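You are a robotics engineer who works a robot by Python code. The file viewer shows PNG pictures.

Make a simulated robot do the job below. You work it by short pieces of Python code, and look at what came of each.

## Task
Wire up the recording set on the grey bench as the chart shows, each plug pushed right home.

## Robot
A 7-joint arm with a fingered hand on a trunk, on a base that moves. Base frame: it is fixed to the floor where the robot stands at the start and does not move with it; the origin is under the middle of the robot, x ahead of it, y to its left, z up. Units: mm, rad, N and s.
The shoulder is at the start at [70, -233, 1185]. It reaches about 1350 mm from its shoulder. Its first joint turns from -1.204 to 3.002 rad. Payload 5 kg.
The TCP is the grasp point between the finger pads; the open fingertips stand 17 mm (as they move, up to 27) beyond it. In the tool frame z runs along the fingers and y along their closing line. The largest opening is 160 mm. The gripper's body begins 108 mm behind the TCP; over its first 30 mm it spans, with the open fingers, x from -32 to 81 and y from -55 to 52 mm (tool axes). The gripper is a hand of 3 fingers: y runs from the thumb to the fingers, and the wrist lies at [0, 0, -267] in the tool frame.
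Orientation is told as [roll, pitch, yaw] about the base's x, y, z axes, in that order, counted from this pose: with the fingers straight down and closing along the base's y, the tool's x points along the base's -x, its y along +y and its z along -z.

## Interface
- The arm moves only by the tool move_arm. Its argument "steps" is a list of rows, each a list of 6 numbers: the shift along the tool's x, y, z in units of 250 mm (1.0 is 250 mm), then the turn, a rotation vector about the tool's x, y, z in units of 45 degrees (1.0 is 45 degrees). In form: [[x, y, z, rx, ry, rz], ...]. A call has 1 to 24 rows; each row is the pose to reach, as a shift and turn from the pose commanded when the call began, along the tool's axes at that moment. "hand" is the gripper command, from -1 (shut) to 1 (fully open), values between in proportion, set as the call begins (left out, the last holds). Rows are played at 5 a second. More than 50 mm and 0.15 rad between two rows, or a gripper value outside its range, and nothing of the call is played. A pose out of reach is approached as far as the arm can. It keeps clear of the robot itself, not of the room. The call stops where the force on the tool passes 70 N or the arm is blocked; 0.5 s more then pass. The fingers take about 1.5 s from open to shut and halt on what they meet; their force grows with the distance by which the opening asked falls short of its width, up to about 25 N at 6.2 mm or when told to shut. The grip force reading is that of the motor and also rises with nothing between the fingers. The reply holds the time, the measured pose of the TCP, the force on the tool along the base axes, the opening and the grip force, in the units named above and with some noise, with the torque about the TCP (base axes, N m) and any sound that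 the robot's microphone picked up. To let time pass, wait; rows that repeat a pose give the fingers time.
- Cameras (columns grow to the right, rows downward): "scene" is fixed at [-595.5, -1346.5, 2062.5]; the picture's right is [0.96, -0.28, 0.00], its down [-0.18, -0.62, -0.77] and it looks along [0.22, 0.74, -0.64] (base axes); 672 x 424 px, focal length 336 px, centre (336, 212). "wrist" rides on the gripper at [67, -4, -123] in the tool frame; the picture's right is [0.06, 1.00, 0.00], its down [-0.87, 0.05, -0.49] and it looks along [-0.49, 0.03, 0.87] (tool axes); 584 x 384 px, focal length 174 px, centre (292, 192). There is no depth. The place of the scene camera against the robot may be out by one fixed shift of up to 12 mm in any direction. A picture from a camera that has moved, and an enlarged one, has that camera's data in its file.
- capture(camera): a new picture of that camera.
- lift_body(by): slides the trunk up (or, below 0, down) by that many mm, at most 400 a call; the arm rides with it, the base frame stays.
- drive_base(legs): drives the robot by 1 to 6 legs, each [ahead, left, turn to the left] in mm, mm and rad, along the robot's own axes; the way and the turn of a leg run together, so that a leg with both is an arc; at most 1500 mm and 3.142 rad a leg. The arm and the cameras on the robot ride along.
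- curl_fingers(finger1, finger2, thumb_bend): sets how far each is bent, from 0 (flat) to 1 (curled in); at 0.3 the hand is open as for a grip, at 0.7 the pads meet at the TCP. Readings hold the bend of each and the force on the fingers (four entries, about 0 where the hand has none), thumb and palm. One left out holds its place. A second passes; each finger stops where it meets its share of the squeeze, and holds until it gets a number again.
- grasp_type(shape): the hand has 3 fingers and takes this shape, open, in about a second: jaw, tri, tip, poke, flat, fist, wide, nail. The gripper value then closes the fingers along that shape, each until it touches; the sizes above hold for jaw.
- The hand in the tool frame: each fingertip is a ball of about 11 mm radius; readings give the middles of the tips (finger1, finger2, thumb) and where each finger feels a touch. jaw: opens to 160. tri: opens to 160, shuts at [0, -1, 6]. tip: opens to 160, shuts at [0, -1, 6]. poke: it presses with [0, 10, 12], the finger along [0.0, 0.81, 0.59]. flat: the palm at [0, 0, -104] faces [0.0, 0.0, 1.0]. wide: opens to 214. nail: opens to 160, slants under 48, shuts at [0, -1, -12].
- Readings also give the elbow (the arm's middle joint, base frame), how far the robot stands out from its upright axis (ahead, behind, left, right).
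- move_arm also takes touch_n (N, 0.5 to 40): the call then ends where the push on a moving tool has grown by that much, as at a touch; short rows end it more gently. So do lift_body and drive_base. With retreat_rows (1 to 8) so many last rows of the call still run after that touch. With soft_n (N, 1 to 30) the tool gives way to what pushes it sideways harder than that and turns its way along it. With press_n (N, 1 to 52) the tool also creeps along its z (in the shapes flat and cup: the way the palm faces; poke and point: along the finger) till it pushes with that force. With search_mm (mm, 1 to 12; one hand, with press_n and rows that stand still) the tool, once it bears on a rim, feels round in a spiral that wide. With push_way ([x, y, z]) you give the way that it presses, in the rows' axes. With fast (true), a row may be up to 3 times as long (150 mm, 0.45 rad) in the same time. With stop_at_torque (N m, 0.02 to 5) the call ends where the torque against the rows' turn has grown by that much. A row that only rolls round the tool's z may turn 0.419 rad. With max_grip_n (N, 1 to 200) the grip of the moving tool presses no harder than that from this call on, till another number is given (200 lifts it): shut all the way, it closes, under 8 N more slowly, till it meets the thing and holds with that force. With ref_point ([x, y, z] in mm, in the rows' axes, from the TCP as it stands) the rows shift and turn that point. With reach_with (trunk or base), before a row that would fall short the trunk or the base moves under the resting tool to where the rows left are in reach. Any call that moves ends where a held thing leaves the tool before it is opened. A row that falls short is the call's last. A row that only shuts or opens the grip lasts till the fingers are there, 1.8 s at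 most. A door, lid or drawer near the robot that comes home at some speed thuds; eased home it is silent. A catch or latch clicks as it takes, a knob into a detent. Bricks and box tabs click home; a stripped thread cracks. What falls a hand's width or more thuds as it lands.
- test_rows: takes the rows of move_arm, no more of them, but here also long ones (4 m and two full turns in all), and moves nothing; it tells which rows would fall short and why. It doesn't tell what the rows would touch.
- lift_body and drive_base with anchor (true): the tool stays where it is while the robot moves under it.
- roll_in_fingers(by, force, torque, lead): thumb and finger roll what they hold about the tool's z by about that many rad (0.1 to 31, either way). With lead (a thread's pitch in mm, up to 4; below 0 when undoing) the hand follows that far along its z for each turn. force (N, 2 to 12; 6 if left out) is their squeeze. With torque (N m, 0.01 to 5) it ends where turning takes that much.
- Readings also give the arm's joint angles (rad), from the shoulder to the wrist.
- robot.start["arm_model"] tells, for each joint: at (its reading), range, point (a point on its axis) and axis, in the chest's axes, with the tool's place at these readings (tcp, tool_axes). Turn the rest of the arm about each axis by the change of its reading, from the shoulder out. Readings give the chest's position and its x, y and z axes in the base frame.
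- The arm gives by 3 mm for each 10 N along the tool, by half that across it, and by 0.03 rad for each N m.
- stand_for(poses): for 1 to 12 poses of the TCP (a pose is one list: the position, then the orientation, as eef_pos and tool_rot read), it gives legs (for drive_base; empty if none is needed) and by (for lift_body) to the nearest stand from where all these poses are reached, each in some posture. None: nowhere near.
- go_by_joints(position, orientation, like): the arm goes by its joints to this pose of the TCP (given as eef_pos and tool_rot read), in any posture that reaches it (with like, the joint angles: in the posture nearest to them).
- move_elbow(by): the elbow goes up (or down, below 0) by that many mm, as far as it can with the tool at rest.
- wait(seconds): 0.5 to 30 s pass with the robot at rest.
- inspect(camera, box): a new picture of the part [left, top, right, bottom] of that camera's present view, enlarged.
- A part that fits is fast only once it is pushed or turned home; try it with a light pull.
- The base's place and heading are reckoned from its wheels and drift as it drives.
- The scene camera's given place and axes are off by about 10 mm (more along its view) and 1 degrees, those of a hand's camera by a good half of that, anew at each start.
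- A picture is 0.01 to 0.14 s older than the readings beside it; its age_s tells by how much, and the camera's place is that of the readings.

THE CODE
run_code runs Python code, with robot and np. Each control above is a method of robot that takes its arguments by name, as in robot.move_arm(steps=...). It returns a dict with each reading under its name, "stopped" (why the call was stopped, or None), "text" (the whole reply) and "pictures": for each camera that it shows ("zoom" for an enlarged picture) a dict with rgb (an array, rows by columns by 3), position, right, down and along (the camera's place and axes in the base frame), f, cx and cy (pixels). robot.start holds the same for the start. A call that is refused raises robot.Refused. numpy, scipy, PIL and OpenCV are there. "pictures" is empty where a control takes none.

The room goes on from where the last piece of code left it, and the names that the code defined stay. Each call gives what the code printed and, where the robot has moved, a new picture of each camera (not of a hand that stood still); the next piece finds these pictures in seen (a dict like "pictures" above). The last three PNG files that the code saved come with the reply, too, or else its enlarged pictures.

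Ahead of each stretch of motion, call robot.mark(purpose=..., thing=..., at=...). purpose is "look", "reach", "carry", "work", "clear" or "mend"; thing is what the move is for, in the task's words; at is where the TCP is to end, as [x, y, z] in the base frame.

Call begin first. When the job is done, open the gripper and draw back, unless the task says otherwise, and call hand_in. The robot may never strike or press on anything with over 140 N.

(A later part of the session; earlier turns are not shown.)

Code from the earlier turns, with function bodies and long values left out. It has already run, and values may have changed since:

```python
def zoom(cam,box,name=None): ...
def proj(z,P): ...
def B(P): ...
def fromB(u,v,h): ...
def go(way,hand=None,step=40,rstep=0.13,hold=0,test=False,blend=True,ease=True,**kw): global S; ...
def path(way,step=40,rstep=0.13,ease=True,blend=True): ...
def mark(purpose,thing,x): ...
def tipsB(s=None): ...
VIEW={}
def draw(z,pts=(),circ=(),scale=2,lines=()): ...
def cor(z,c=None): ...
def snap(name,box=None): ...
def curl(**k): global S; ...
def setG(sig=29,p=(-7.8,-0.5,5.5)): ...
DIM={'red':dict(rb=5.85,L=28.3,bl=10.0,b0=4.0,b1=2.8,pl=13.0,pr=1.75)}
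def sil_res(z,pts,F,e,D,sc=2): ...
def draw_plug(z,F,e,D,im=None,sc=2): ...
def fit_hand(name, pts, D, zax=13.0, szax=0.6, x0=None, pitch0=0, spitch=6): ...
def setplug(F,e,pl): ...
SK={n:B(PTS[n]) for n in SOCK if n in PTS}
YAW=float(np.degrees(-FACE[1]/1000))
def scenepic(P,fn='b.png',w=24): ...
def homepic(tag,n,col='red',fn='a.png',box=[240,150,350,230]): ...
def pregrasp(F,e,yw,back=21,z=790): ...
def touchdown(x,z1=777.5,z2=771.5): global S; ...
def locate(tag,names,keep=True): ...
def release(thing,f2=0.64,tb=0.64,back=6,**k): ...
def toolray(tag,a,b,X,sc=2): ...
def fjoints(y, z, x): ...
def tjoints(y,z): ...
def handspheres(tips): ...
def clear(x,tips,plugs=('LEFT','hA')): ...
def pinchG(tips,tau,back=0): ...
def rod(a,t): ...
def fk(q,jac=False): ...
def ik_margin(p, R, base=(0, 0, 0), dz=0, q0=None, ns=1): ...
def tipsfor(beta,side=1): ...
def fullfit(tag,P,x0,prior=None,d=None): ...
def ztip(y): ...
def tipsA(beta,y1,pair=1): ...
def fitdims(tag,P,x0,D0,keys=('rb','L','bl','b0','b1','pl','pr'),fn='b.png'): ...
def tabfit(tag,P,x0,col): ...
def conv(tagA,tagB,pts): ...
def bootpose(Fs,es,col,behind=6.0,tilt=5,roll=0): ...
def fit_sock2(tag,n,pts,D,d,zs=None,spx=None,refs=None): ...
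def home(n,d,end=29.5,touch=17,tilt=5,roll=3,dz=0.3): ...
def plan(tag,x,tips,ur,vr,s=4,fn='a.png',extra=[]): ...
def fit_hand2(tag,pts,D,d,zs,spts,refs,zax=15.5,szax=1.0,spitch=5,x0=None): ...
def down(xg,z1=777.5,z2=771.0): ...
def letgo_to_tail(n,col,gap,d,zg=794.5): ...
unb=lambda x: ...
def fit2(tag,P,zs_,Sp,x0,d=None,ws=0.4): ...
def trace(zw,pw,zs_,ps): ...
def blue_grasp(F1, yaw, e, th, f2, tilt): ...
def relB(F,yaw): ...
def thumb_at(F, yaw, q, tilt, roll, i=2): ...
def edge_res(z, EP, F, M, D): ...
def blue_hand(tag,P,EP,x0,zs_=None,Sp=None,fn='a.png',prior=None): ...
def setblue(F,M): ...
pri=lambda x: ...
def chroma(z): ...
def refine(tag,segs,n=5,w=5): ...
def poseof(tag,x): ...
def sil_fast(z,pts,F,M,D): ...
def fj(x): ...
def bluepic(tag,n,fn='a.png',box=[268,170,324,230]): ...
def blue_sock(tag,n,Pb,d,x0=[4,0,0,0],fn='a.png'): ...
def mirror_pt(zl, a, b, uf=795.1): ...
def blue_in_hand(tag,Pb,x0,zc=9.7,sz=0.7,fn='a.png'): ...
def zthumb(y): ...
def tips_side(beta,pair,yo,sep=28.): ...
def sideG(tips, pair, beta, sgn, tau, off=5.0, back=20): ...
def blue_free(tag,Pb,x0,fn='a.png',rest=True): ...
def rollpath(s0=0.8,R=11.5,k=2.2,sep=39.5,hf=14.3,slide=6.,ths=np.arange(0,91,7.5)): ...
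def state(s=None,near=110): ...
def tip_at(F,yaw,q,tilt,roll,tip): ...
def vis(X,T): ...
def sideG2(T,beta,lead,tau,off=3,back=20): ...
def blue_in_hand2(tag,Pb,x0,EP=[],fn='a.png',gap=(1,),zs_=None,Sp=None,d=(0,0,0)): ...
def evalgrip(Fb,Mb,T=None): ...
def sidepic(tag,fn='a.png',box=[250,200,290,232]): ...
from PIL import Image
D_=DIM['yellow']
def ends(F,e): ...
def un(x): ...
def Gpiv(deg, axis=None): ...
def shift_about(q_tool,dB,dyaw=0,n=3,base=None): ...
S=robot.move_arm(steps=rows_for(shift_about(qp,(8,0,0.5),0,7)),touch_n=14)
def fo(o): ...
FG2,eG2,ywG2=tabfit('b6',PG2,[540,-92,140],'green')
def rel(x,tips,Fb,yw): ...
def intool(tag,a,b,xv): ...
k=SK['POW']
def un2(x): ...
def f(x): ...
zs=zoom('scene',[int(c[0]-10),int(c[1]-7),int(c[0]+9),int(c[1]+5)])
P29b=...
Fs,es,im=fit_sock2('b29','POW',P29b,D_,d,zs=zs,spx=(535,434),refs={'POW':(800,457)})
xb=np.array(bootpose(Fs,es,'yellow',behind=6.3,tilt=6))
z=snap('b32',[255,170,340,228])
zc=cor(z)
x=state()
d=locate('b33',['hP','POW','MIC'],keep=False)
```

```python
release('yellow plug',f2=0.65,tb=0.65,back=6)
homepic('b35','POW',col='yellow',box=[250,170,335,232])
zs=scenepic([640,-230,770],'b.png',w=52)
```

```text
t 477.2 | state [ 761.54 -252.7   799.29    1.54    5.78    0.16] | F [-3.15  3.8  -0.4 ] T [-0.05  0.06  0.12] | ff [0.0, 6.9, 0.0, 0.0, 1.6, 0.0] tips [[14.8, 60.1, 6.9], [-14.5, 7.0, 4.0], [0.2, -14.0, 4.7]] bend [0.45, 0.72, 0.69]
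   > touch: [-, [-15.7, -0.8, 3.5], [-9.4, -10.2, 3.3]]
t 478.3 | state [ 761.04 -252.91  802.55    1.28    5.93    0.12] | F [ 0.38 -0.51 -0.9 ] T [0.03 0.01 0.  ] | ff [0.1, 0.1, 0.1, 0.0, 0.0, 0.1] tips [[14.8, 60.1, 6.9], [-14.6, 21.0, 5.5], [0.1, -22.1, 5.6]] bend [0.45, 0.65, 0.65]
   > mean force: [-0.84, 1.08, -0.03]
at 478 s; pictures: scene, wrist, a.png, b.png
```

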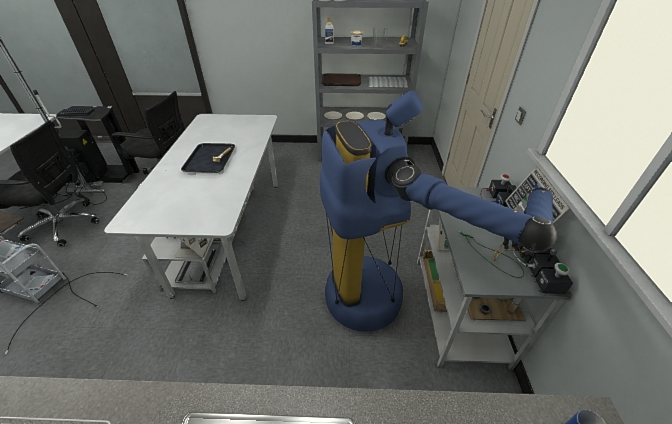

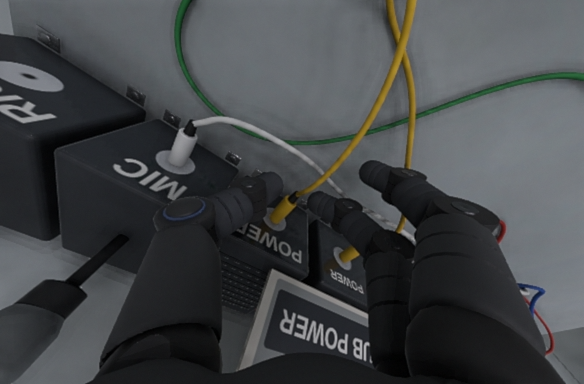

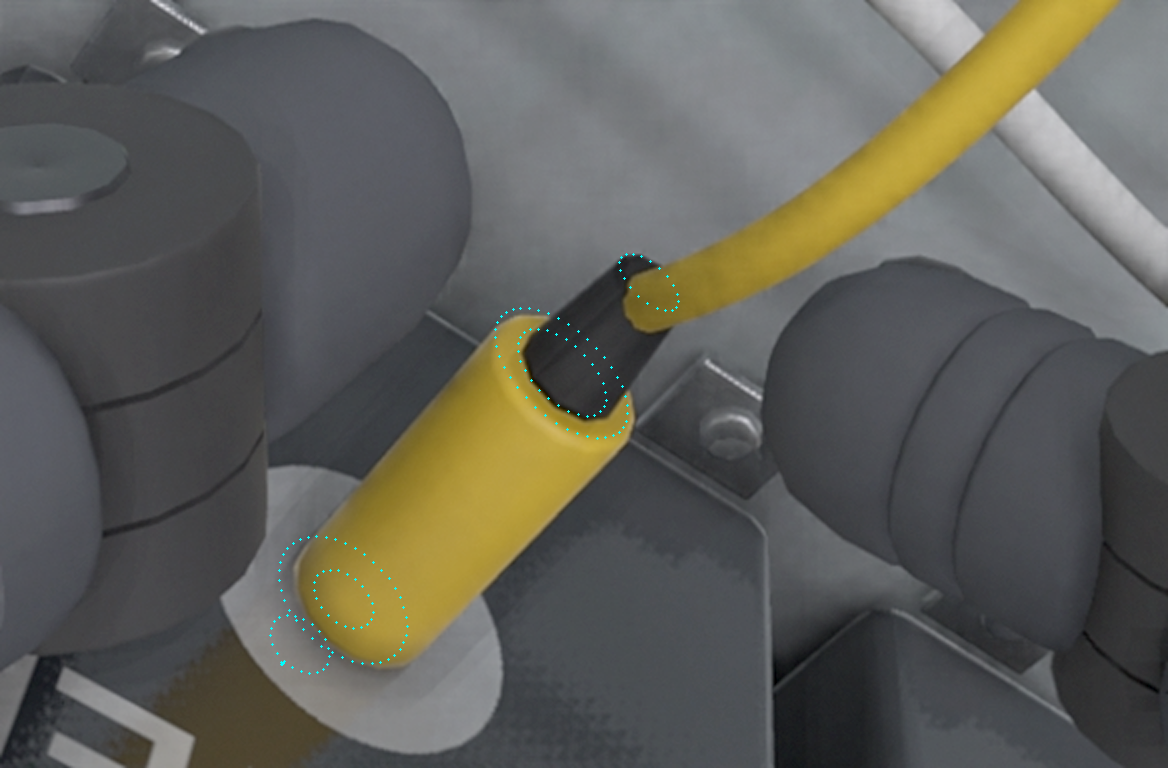

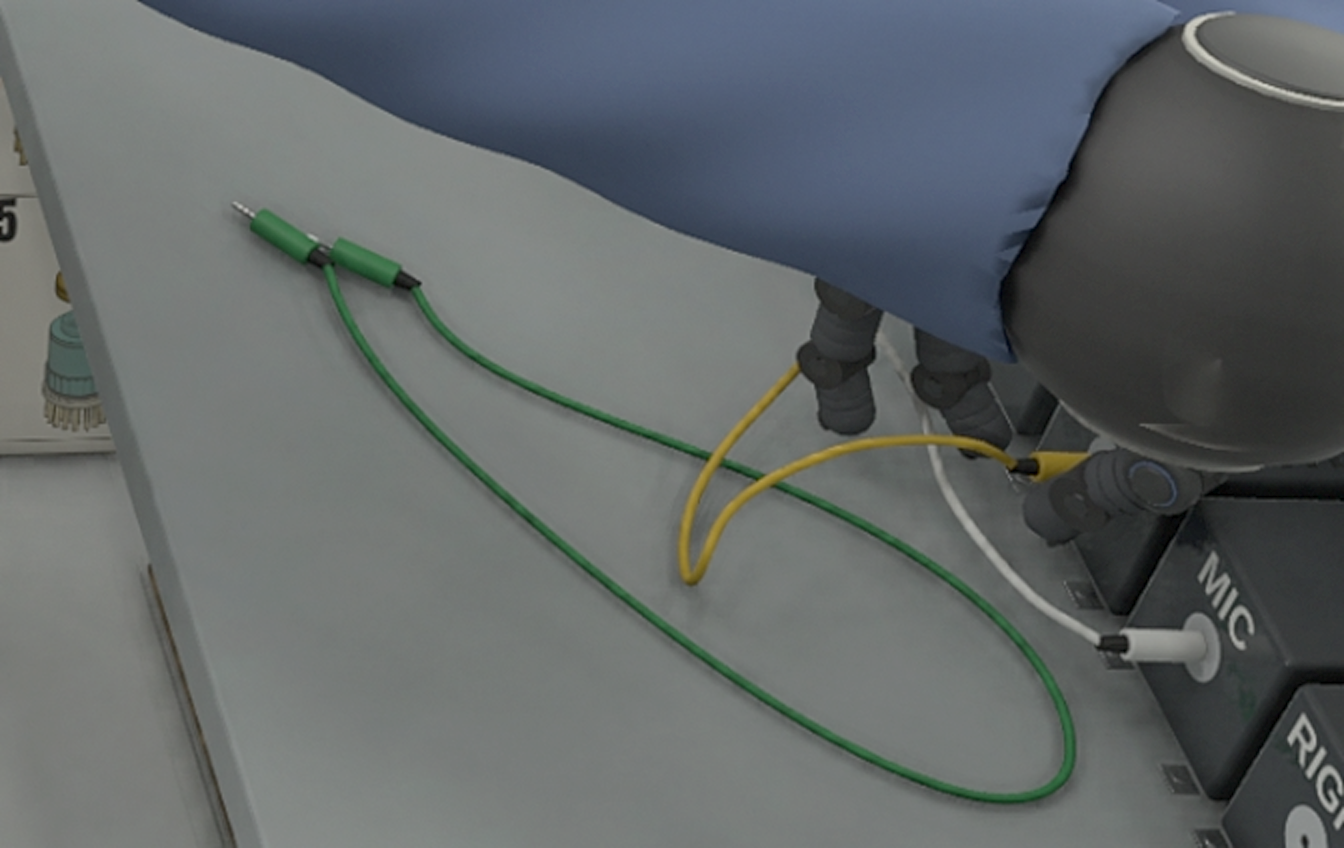

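```python
setG(33,(-7.7,-0.3,5.4));x=state();print(x)
xg=pregrasp(FG2+np.array([-1.5,-1.5,0]),eG2,ywG2,back=23,z=796);print(xg)
mark('reach','green plug',xg[:2]+[774]+xg[3:])
go([[x[0]-3,x[1],x[2]+22,x[3],5,0],[x[0]-25,x[1]+6,852,12,3,0],[640,-170,866,80,0,0],[565,-115,835,135,0,0],xg],step=30,rstep=0.14,hold=1)
z=snap('g1',[240,140,360,225]);Image.fromarray(draw(z)).save('a.png')
snap('g2');plan('g2',xg[:2]+[774]+xg[3:],S['fingertips']+[[15,96,3]],(480,800),(-260,60),s=2.5,fn='b.png')
```

```text
[ 760.86 -252.22  802.13    1.28    5.93    0.12]
[np.float64(555.5270413135813), np.float64(-110.75441956553318), 796, np.float64(143.0400847966173), 0, 0]
t 482.8 | state [ 555.2  -112.04  794.6   142.87    0.01    0.25] | F [ 0.22 -0.35 -0.5 ] T [-0.03  0.03  0.01] | ff [0.1, 0.0, 0.0, 0.1, 0.1, 0.0] tips [[14.8, 60.1, 6.9], [-14.6, 21.0, 5.5], [0.1, -22.1, 5.6]] bend [0.45, 0.65, 0.65]
at 483 s; pictures: scene, wrist, a.png, b.png
```

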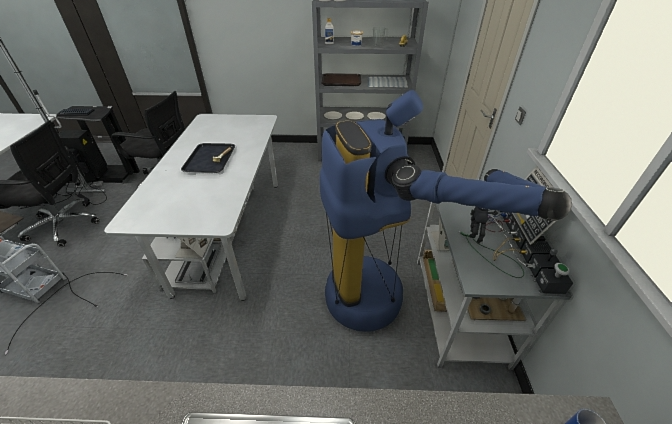

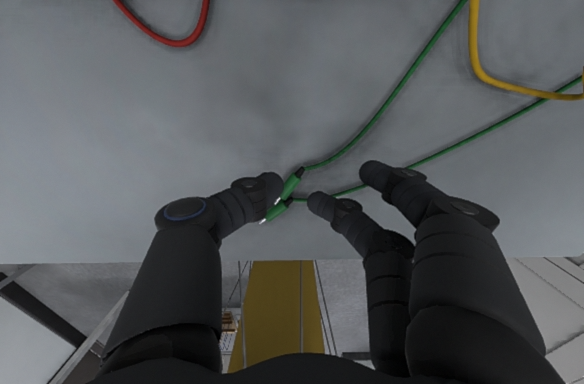

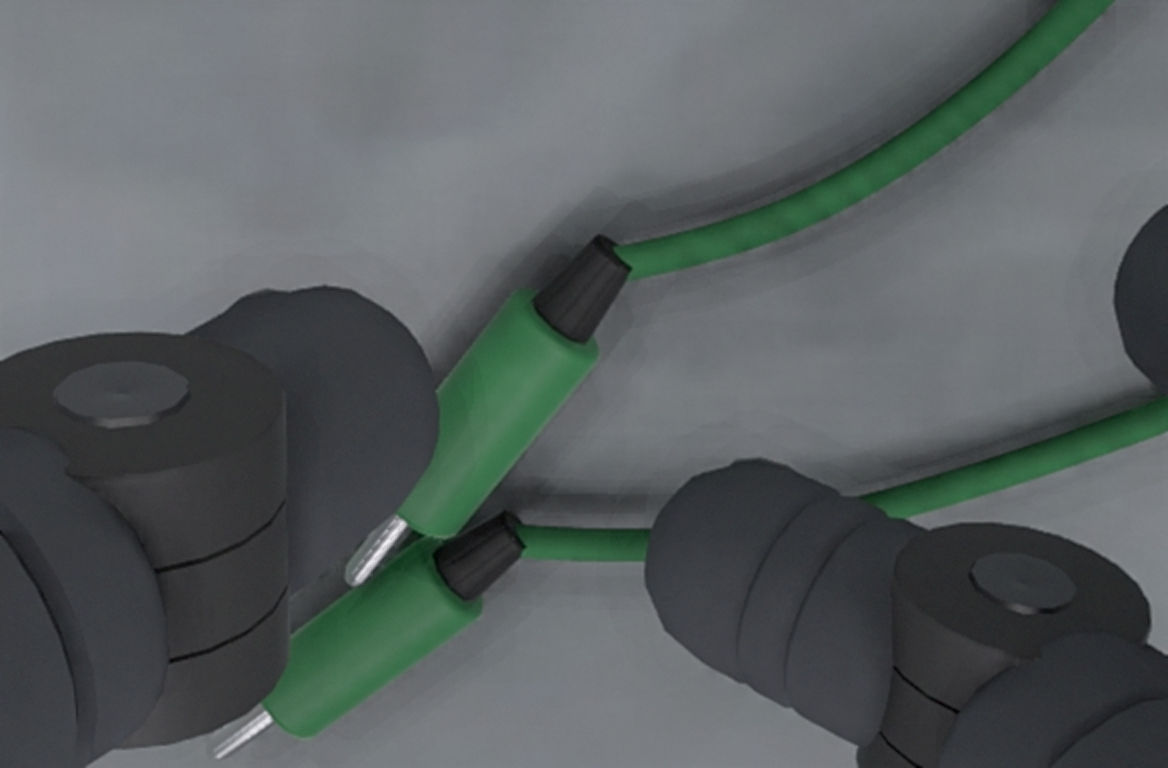

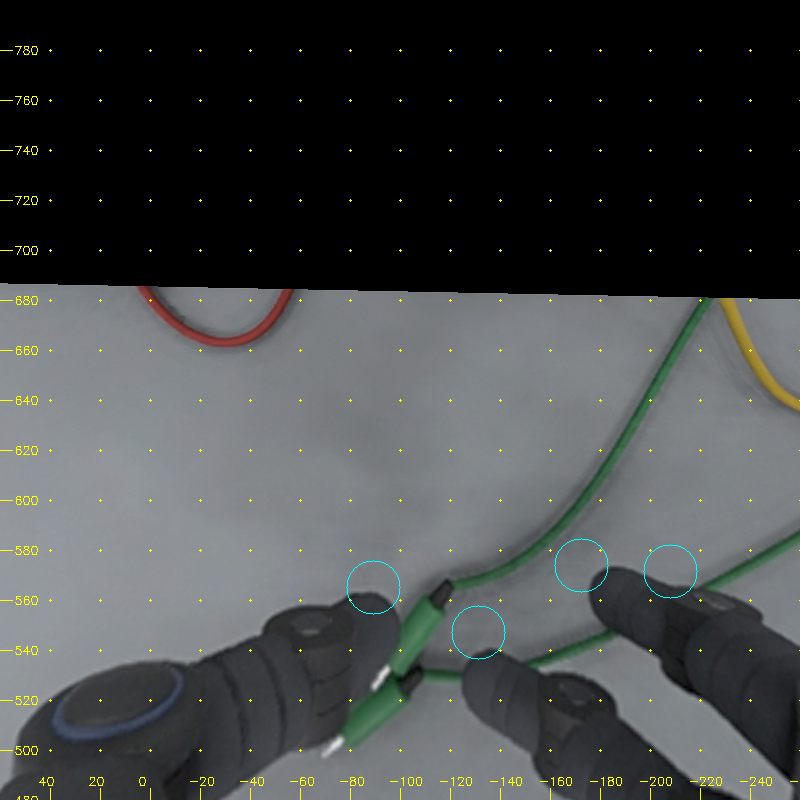

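```python
D_=DIM['green']
PG={'body':[(512,294),(475,342),(440,388),(598,348),(590,368),(540,432),(490,495),(455,534),(430,536),(402,516),(528,289)],'boot':[(600,236),(568,265),(542,292),(631,270),(610,305),(592,333)],'pin':[(346,570),(352,585),(368,578),(385,556),(372,538)]}
FG2,eG2,ywG2=tabfit('g1',PG,[533,-97,145],'green')
PG1={'body':[(292,637),(350,590),(410,545),(482,610),(420,657),(330,728),(305,738),(275,720)],'boot':[(505,513),(523,552),(478,596)],'pin':[(214,752),(225,756),(240,728)]}
FG1,eG1,ywG1=tabfit('g1',PG1,[508,-80,128],'green')
xg=pregrasp(FG2,eG2,ywG2,back=23.0);print(xg)
curl(finger1=0.27)
touchdown(xg,778,772.6)
z=snap('g3',[255,160,355,226]);zc=cor(z);im=draw_plug(zc,fromB(*FG2),fromB(*eG2),D_);Image.fromarray(im).save('a.png')
print(relB(fromB(*FG2),ywG2))
```

```text
g1 green [536.88 -97.33 143.15] res [ 0.1   0.06 -0.01  0.03 -0.05  0.19  0.38  0.2   0.14 -0.34  0.11  0.1
 -0.03 -0.2  -0.1  -0.08 -0.18  0.02  0.39 -0.4  -0.5  -0.46]
g1 green [508.31 -80.19 131.24] res [ 0.19  0.28  0.03 -0.01 -0.29 -0.01  0.03  0.13 -0.43  0.32  0.14  0.05
 -0.7  -0.68]
[np.float64(555.2906237361742), np.float64(-111.11914263155491), 790, np.float64(143.15390107096297), 0, 0]
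t 484.1 | state [ 555.48 -111.74  794.8   142.79    0.04    0.21] | F [ 0.63 -0.95 -0.2 ] T [ 0.02 -0.   -0.03] | ff [0.0, 0.0, 0.0, 0.1, 0.0, 0.0] tips [[15.2, 80.5, 8.3], [-14.6, 21.0, 5.5], [0.1, -22.1, 5.6]] bend [0.35, 0.65, 0.65]
   > mean force: [0.0, -0.03, 0.11]
t 486.7 | state [ 556.12 -110.99  773.21  143.27    0.22    0.23] | F [-0.13  0.06  0.  ] T [-0.02 -0.01  0.02] | ff [0.0, 0.0, 0.0, 0.0, 0.1, 0.1] tips [[15.1, 95.2, 5.1], [-14.6, 21.0, 5.5], [0.1, -22.1, 5.6]] bend [0.27, 0.65, 0.65]
[[-94.8  66.9  14.5]
 [-29.4  21.   14.2]
 [-18.2 -23.1  13.9]]
at 487 s; pictures: scene, wrist, a.png
```

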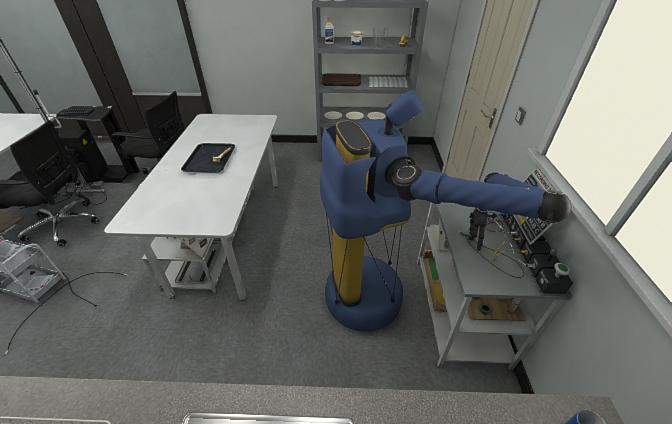

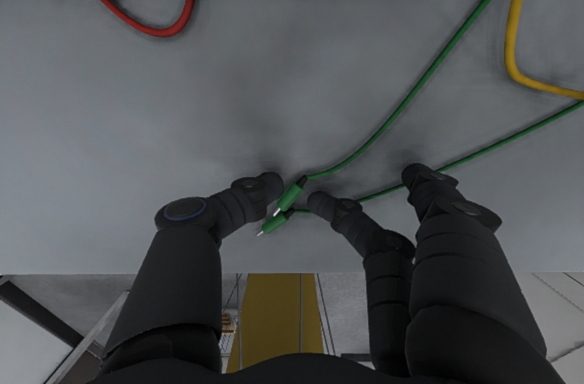

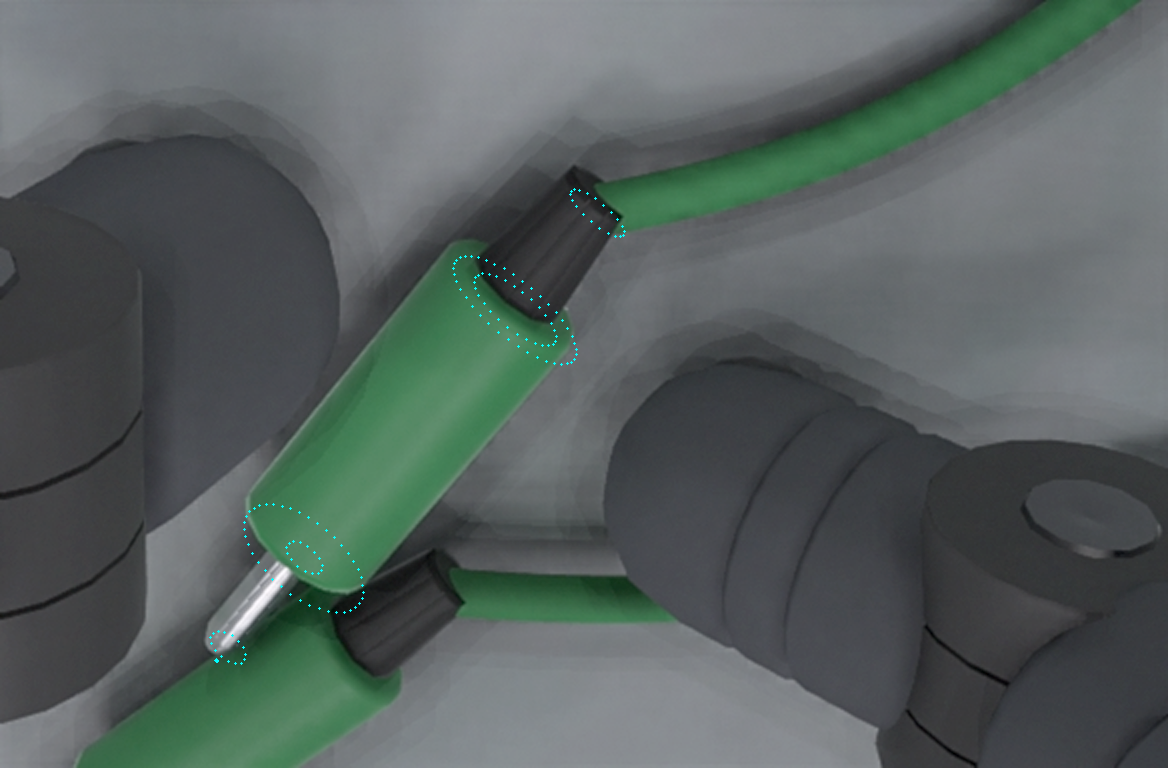

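```python
curl(finger2=0.73,thumb_bend=0.73)
z=snap('g4',[255,165,340,222]);Image.fromarray(draw(z)).save('b.png')
```

```text
t 487.9 | state [ 556.31 -110.68  773.67  143.25    0.2     0.2 ] | F [0.26 1.77 1.3 ] T [-0.01  0.01 -0.02] | ff [0.0, 11.6, 0.0, 0.0, 12.0, 0.0] tips [[15.1, 95.2, 5.1], [-14.6, 10.1, 4.7], [-0.7, -5.4, 2.4]] bend [0.27, 0.71, 0.71]
   > mean force: [-0.06, 0.23, 0.39]
   > touch: [-, [-9.2, 5.9, 15.7], [-4.7, -0.9, 9.2]]
at 488 s; pictures: scene, wrist, b.png
```

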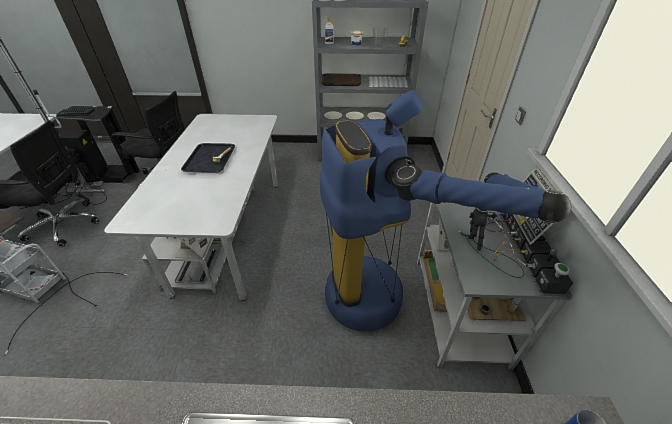

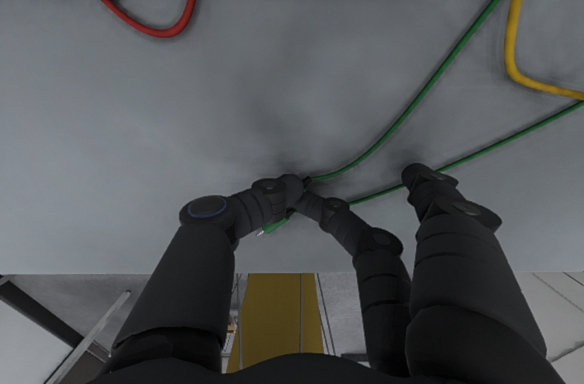

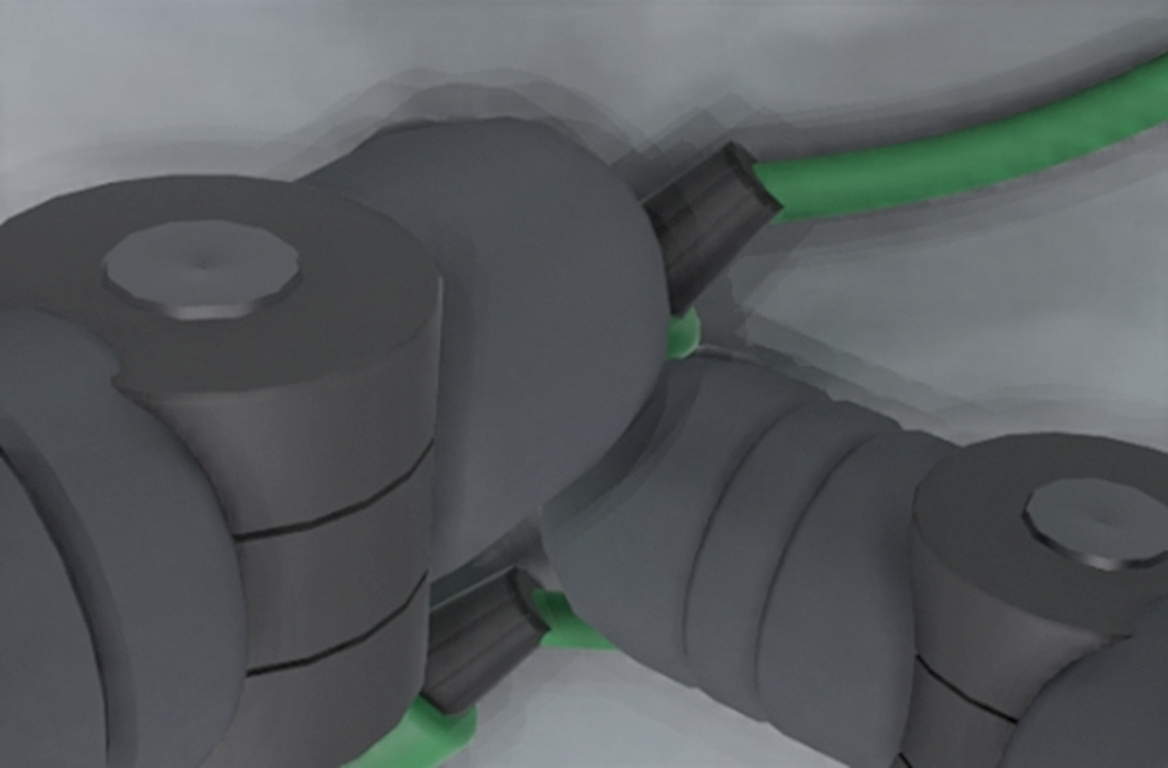

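```python
k=SK['hB'];mark('carry','green plug',[k[0]-32,k[1],811,0,0,0])
x=state();go([[x[0]+1,x[1],x[2]+24,x[3],0,0]],step=8)
z=snap('g5',[290,168,320,196]);Image.fromarray(draw(z)).save('a.png')
zs=scenepic([720,-40,790],'b.png',w=26)
```

```text
t 489.2 | state [ 556.55 -111.33  797.09  143.34   -0.16   -0.18] | F [ 0.44 -0.06  0.1 ] T [ 0.01 -0.02  0.03] | ff [0.1, 12.3, 0.1, 0.1, 10.8, 0.0] tips [[15.1, 95.2, 5.1], [-14.6, 10.1, 4.7], [-0.1, -4.9, 3.4]] bend [0.27, 0.7, 0.7]
   > touch: [-, [-8.2, 7.7, 16.4], [-4.2, -0.9, 9.6]]
at 489 s; pictures: scene, wrist, a.png, b.png
```

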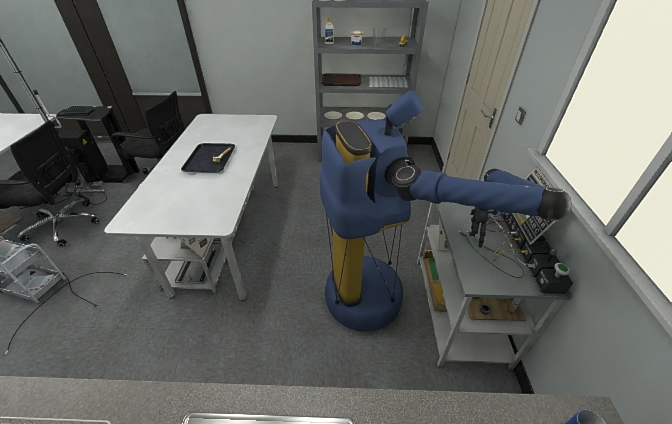

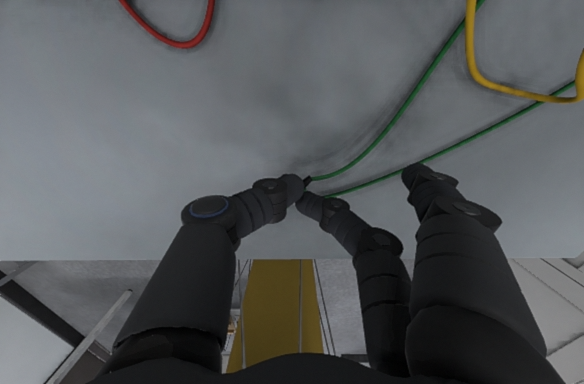

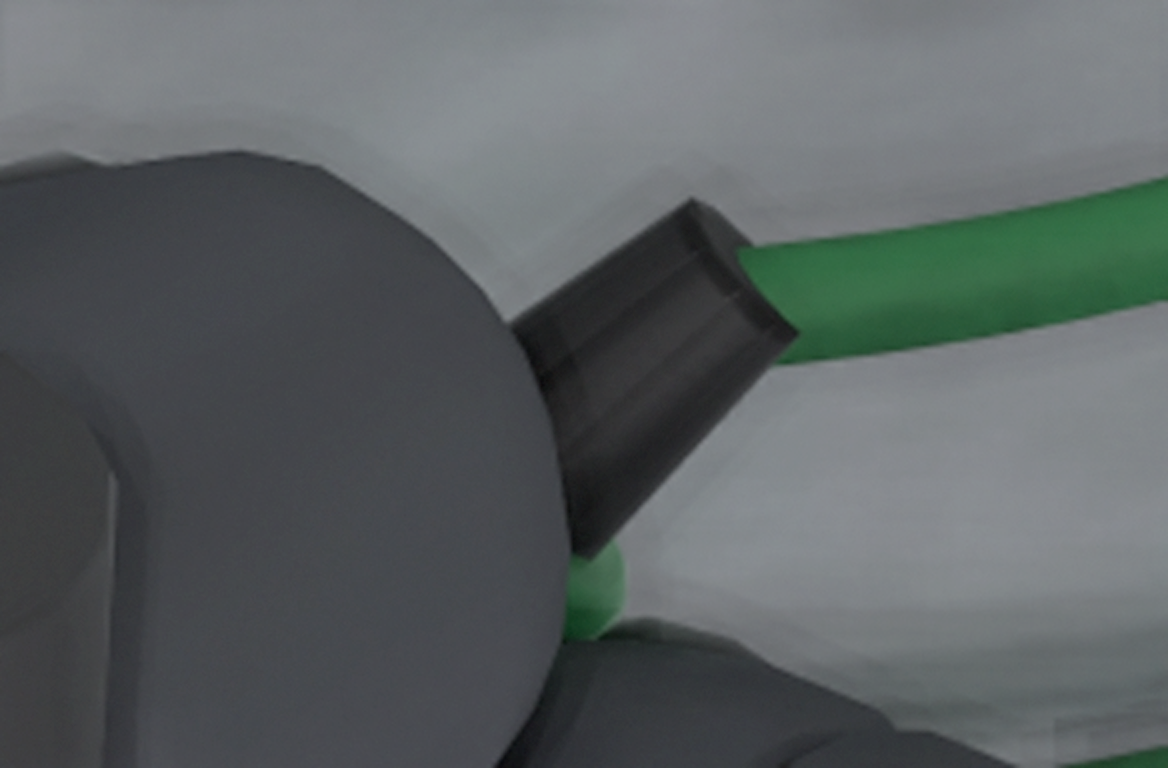

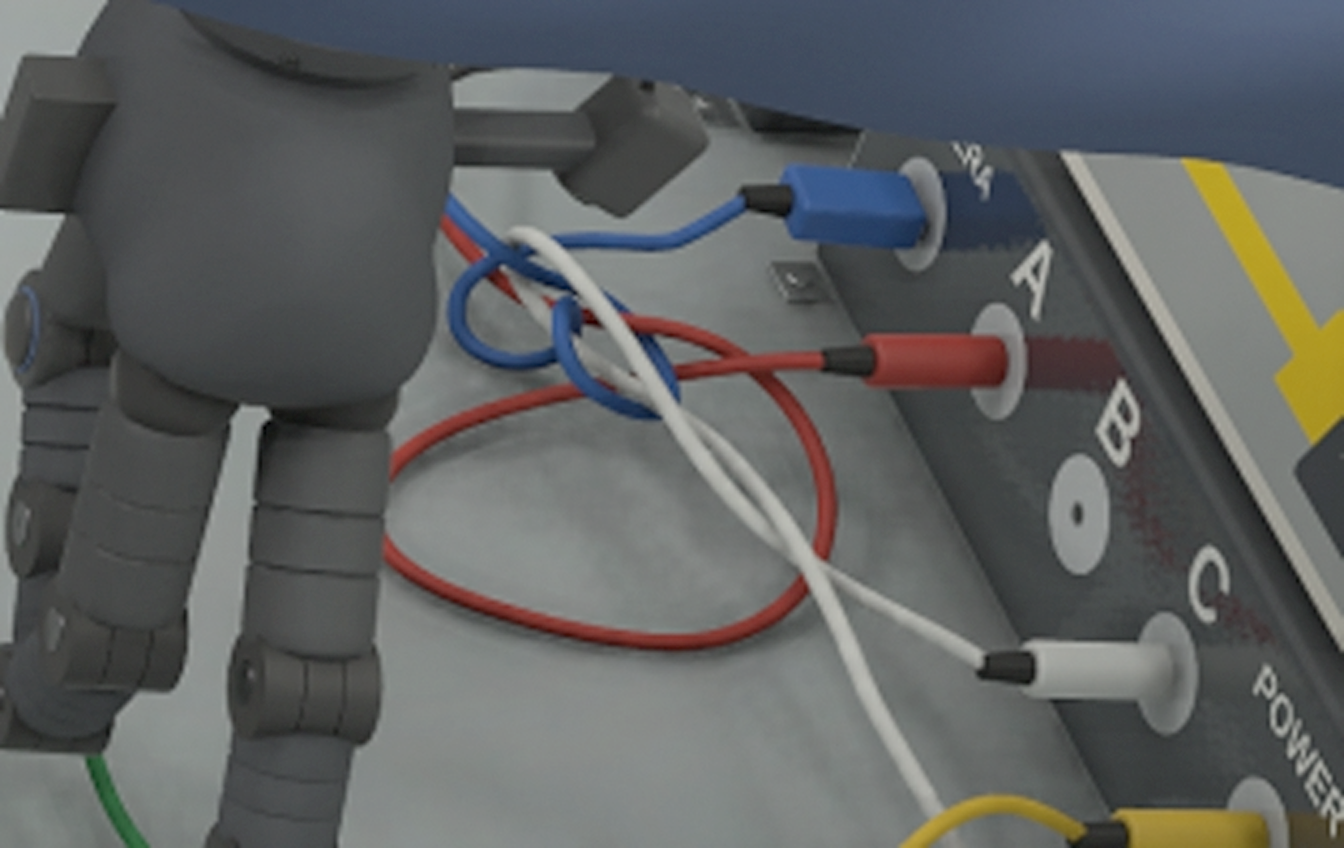

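```python
import inspect as _i
print(state(), D_)
```

```text
[ 556.55 -111.33  797.09  143.34   -0.16   -0.18] {'rb': 5.85, 'L': 28.4, 'bl': 10.0, 'b0': 3.9, 'b1': 2.55, 'pl': 13.1, 'pr': 1.75}
at 489 s; pictures: none, as the robot has not moved
```

```python
P=[(692,198),(610,255),(520,316),(799,333),(730,410),(660,482),(605,545),(710,206),(615,546),(625,580),(620,615)]
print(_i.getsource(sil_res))
Fh,eh,im=fit_hand('g5',P,D_,zax=14.6,szax=0.3,pitch0=0.5,spitch=1,x0=[-25,-15,15,41,0])
Image.fromarray(im).save('a.png')
```

```text
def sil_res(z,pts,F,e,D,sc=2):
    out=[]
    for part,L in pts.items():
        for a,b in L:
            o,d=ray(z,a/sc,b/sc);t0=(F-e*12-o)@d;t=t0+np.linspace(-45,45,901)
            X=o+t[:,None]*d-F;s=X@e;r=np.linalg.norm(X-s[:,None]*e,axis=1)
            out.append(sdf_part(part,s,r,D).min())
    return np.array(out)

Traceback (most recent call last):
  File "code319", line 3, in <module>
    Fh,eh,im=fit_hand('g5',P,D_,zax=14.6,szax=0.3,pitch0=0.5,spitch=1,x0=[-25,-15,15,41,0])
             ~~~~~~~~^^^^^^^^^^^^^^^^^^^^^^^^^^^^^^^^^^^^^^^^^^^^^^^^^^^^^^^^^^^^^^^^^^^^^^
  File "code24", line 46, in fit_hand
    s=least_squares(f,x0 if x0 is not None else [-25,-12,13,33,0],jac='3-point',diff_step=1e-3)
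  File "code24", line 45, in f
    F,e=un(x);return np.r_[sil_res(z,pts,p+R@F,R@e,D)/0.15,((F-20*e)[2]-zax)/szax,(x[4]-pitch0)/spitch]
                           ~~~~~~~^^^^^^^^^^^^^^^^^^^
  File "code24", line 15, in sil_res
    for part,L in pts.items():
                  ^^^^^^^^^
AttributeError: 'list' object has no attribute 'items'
at 489 s; pictures: none, as the robot has not moved
```

```python
P={'boot':[(692,198),(610,255),(520,316),(799,333),(730,410),(660,482),(605,545)],'body':[(615,546),(625,580),(620,615)]}
try:
    Fh,eh,im=fit_hand('g5',P,D_,zax=14.6,szax=0.3,pitch0=0.5,spitch=1,x0=[-25,-15,15,41,0])
    Image.fromarray(im).save('a.png')
except Exception as ex: print(ex)
Image.fromarray(draw(VIEW['g5'],scale=2)).save('b.png')
```

```text
front [-23.58 -13.35  14.3 ] skew,pitch [42.37  0.64] sd [0.51 0.33 0.45 1.02 0.99] tip [-33.25 -22.18  14.15] res [ 0.18  0.1   0.04  0.13  0.13 -0.    0.03 -0.08 -0.05  0.09]
finger2 behind front 22.325435795906323 thumb 22.914968387469482 axis dist [np.float64(14.970509362149999), np.float64(14.702426536188058)]
at 489 s; pictures: a.png, b.png
```

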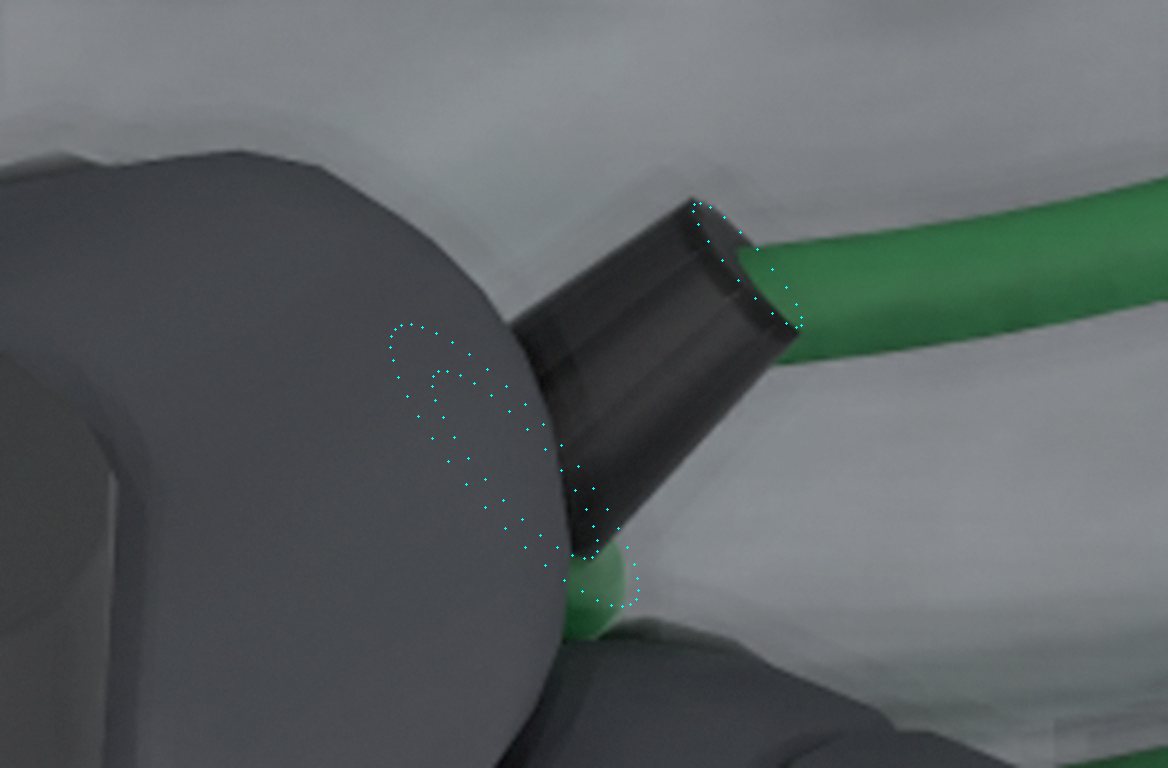

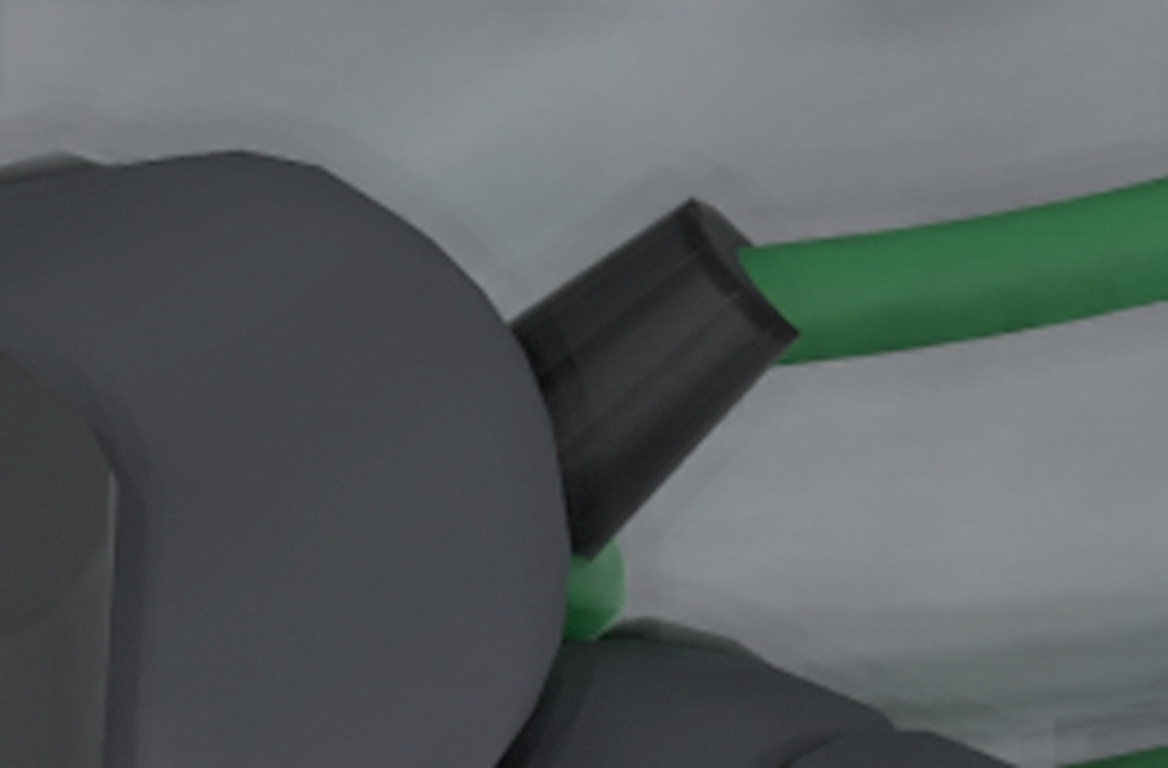

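```python
setplug(Fh,eh,13.1);print(state())
tips=np.array(VIEW['g5']['tips']);print(tips)
k=SK['hB']
for yw,tl,rl in [(0,0,0),(-2,2.5,0),(-2,2.5,-6),(-2,2.5,-10),(-2,2.5,-14),(0,2.5,-10)]:
    print(yw,tl,rl,[clear([k[0]+du,k[1],k[2],yw,tl,rl],tips,plugs=('hA','hC','hCAM')) for du in (0,6.5)])
c=proj(robot.start['pictures']['scene'],fromB(650,-200,780));print(c)
zs=zoom('scene',[int(c[0]-90),int(c[1]-60),int(c[0]+90),int(c[1]+55)]);Image.fromarray(draw(zs,scale=2)).save('a.png')
w=robot.capture(camera='wrist')['pictures']['wrist'];Image.fromarray(w['rgb']).resize((1168,768),Image.LANCZOS).save('b.png')
```

```text
G tip [-33.25 -22.18  14.15] skew 42.369741143611144 pitch 0.6395126667028634
[532.48 -87.87 788.26 133.97   0.51  -0.21]
[[ 15.1  95.2   5.1]
 [-14.6  10.1   4.7]
 [ -0.1  -4.9   3.4]]
0 0 0 [{'table': (41.1, 'f20'), 'box': (2.0, 'th1'), 'hA': (14.4, 'f20'), 'hC': (20.5, 'th0'), 'hCAM': (56.6, 'f20'), 'chart': (-1.9, 'th2')}, {'table': (41.1, 'f20'), 'box': (-2.7, 'th1'), 'hA': (14.2, 'f20'), 'hC': (20.5, 'th0'), 'hCAM': (56.5, 'f20'), 'chart': (-8.0, 'th2')}]
-2 2.5 0 [{'table': (36.6, 'f10'), 'box': (4.4, 'th1'), 'hA': (11.7, 'f20'), 'hC': (20.7, 'th0'), 'hCAM': (54.2, 'f20'), 'chart': (1.9, 'th1')}, {'table': (36.6, 'f10'), 'box': (-0.9, 'th1'), 'hA': (11.4, 'f21'), 'hC': (20.7, 'th0'), 'hCAM': (54.1, 'f21'), 'chart': (-4.1, 'th2')}]
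-2 2.5 -6 [{'table': (30.9, 'f10'), 'box': (5.9, 'th1'), 'hA': (7.8, 'f20'), 'hC': (23.2, 'th0'), 'hCAM': (50.0, 'f21'), 'chart': (3.2, 'th1')}, {'table': (30.9, 'f10'), 'box': (1.1, 'th1'), 'hA': (7.5, 'f21'), 'hC': (23.2, 'th0'), 'hCAM': (49.6, 'f21'), 'chart': (-2.8, 'th2')}]
-2 2.5 -10 [{'table': (27.1, 'f10'), 'box': (6.9, 'th1'), 'hA': (5.3, 'f21'), 'hC': (24.6, 'th0'), 'hCAM': (46.7, 'f21'), 'chart': (3.9, 'th1')}, {'table': (27.1, 'f10'), 'box': (2.0, 'th1'), 'hA': (4.9, 'f21'), 'hC': (24.6, 'th0'), 'hCAM': (46.1, 'f21'), 'chart': (-2.1, 'th2')}]
-2 2.5 -14 [{'table': (23.3, 'f10'), 'box': (7.8, 'th1'), 'hA': (2.7, 'f20'), 'hC': (25.8, 'th0'), 'hCAM': (43.1, 'f21'), 'chart': (4.5, 'th1')}, {'table': (23.3, 'f10'), 'box': (2.4, 'th1'), 'hA': (2.3, 'f21'), 'hC': (25.8, 'th0'), 'hCAM': (42.4, 'f21'), 'chart': (-1.6, 'th1')}]
0 2.5 -10 [{'table': (27.1, 'f10'), 'box': (6.3, 'th1'), 'hA': (6.6, 'f20'), 'hC': (23.5, 'th0'), 'hCAM': (48.6, 'f21'), 'chart': (2.9, 'th2')}, {'table': (27.1, 'f10'), 'box': (1.4, 'th1'), 'hA': (6.0, 'f20'), 'hC': (23.5, 'th0'), 'hCAM': (47.8, 'f21'), 'chart': (-3.2, 'th1')}]
[493.85 247.6 ]
at 489 s; pictures: a.png, b.png
```

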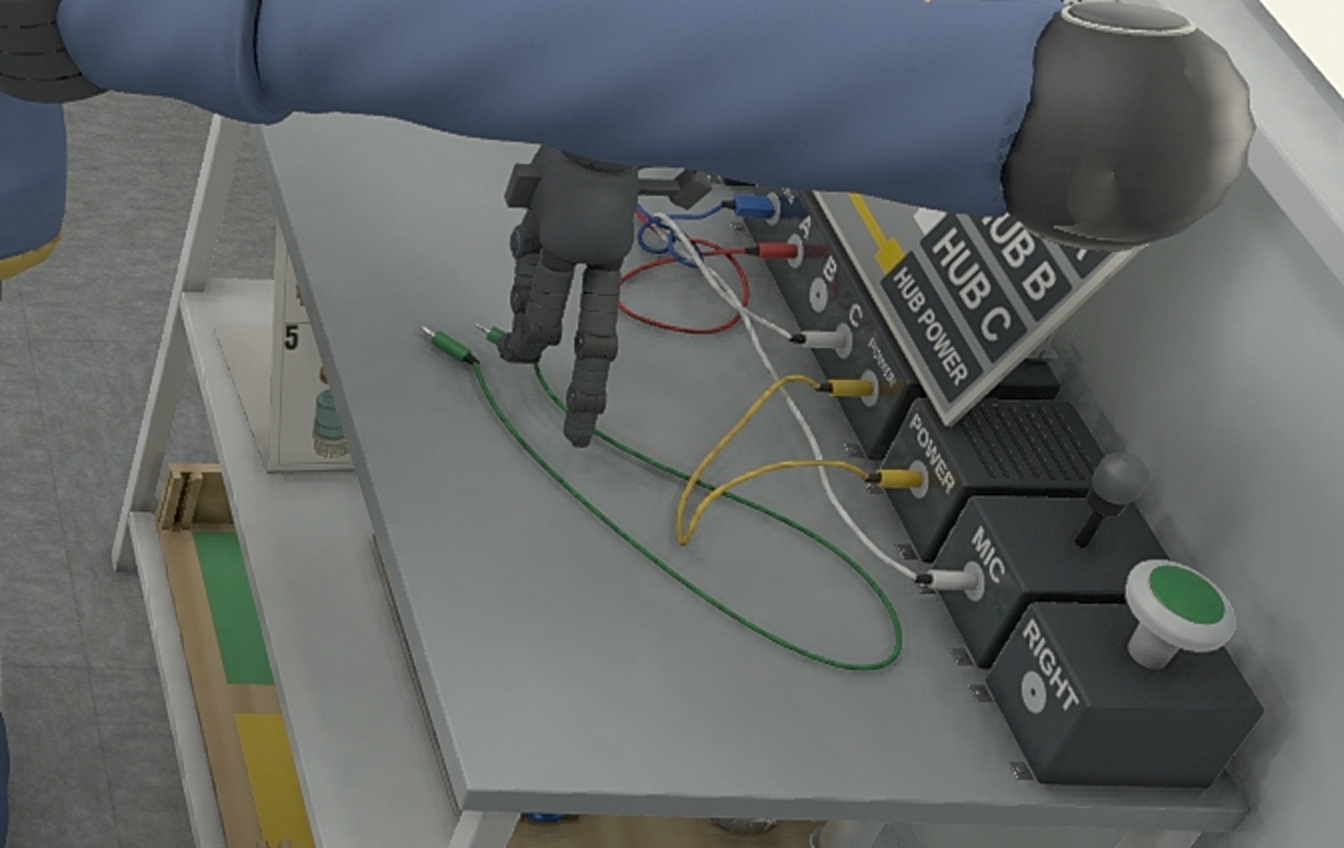

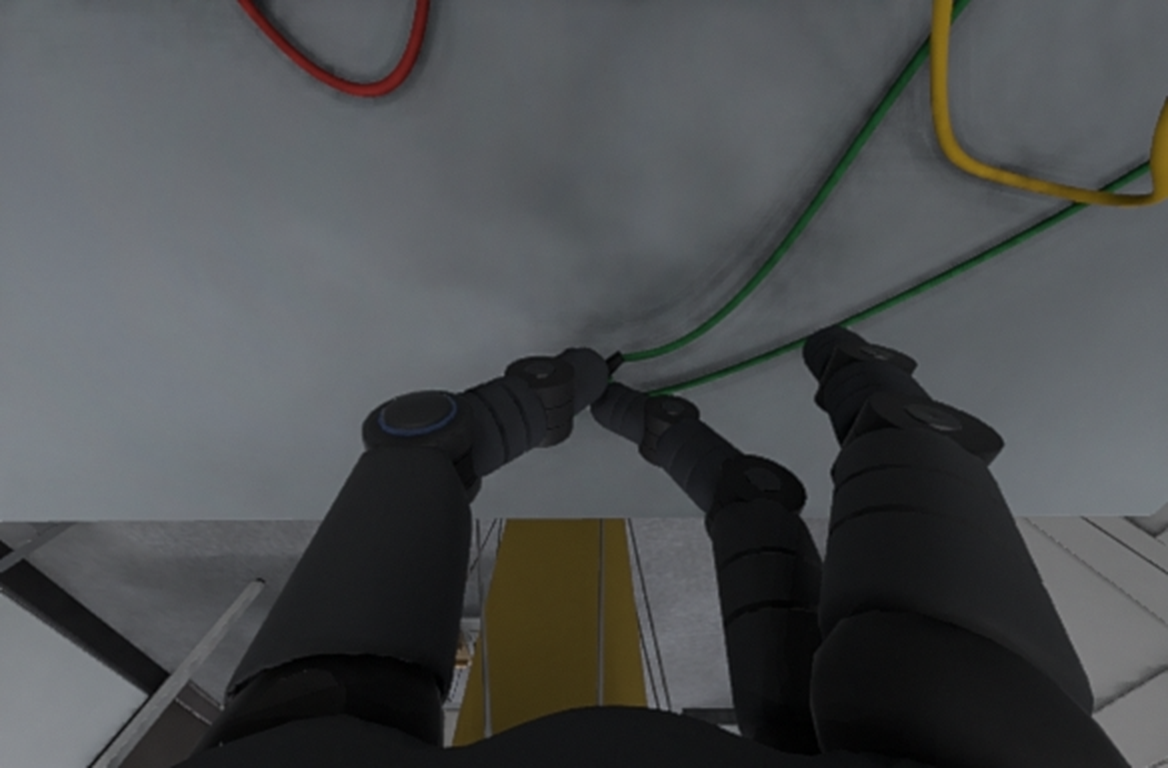

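```python
k=SK['hB']
way=[[560,-88,845,118,0,0],[660,-75,865,55,0,0],[765,-62,850,3,1,-3],[785.5,-61.5,822,-1,2.5,-7],[786,-61.5,801.5,-1,2.5,-7]]
Pp=path(way,40,0.13)
for x in Pp[::2]:print(np.round(x),clear(x,tips,plugs=('hA','hC','hCAM','hP')))
go(way,test=True)
```

```text
Traceback (most recent call last):
  File "code322", line 4, in <module>
    for x in Pp[::2]:print(np.round(x),clear(x,tips,plugs=('hA','hC','hCAM','hP')))
                           ~~~~~~~~^^^
ValueError: setting an array element with a sequence. The requested array has an inhomogeneous shape after 2 dimensions. The detected shape was (2, 3) + inhomogeneous part.
at 489 s; pictures: none, as the robot has not moved
```

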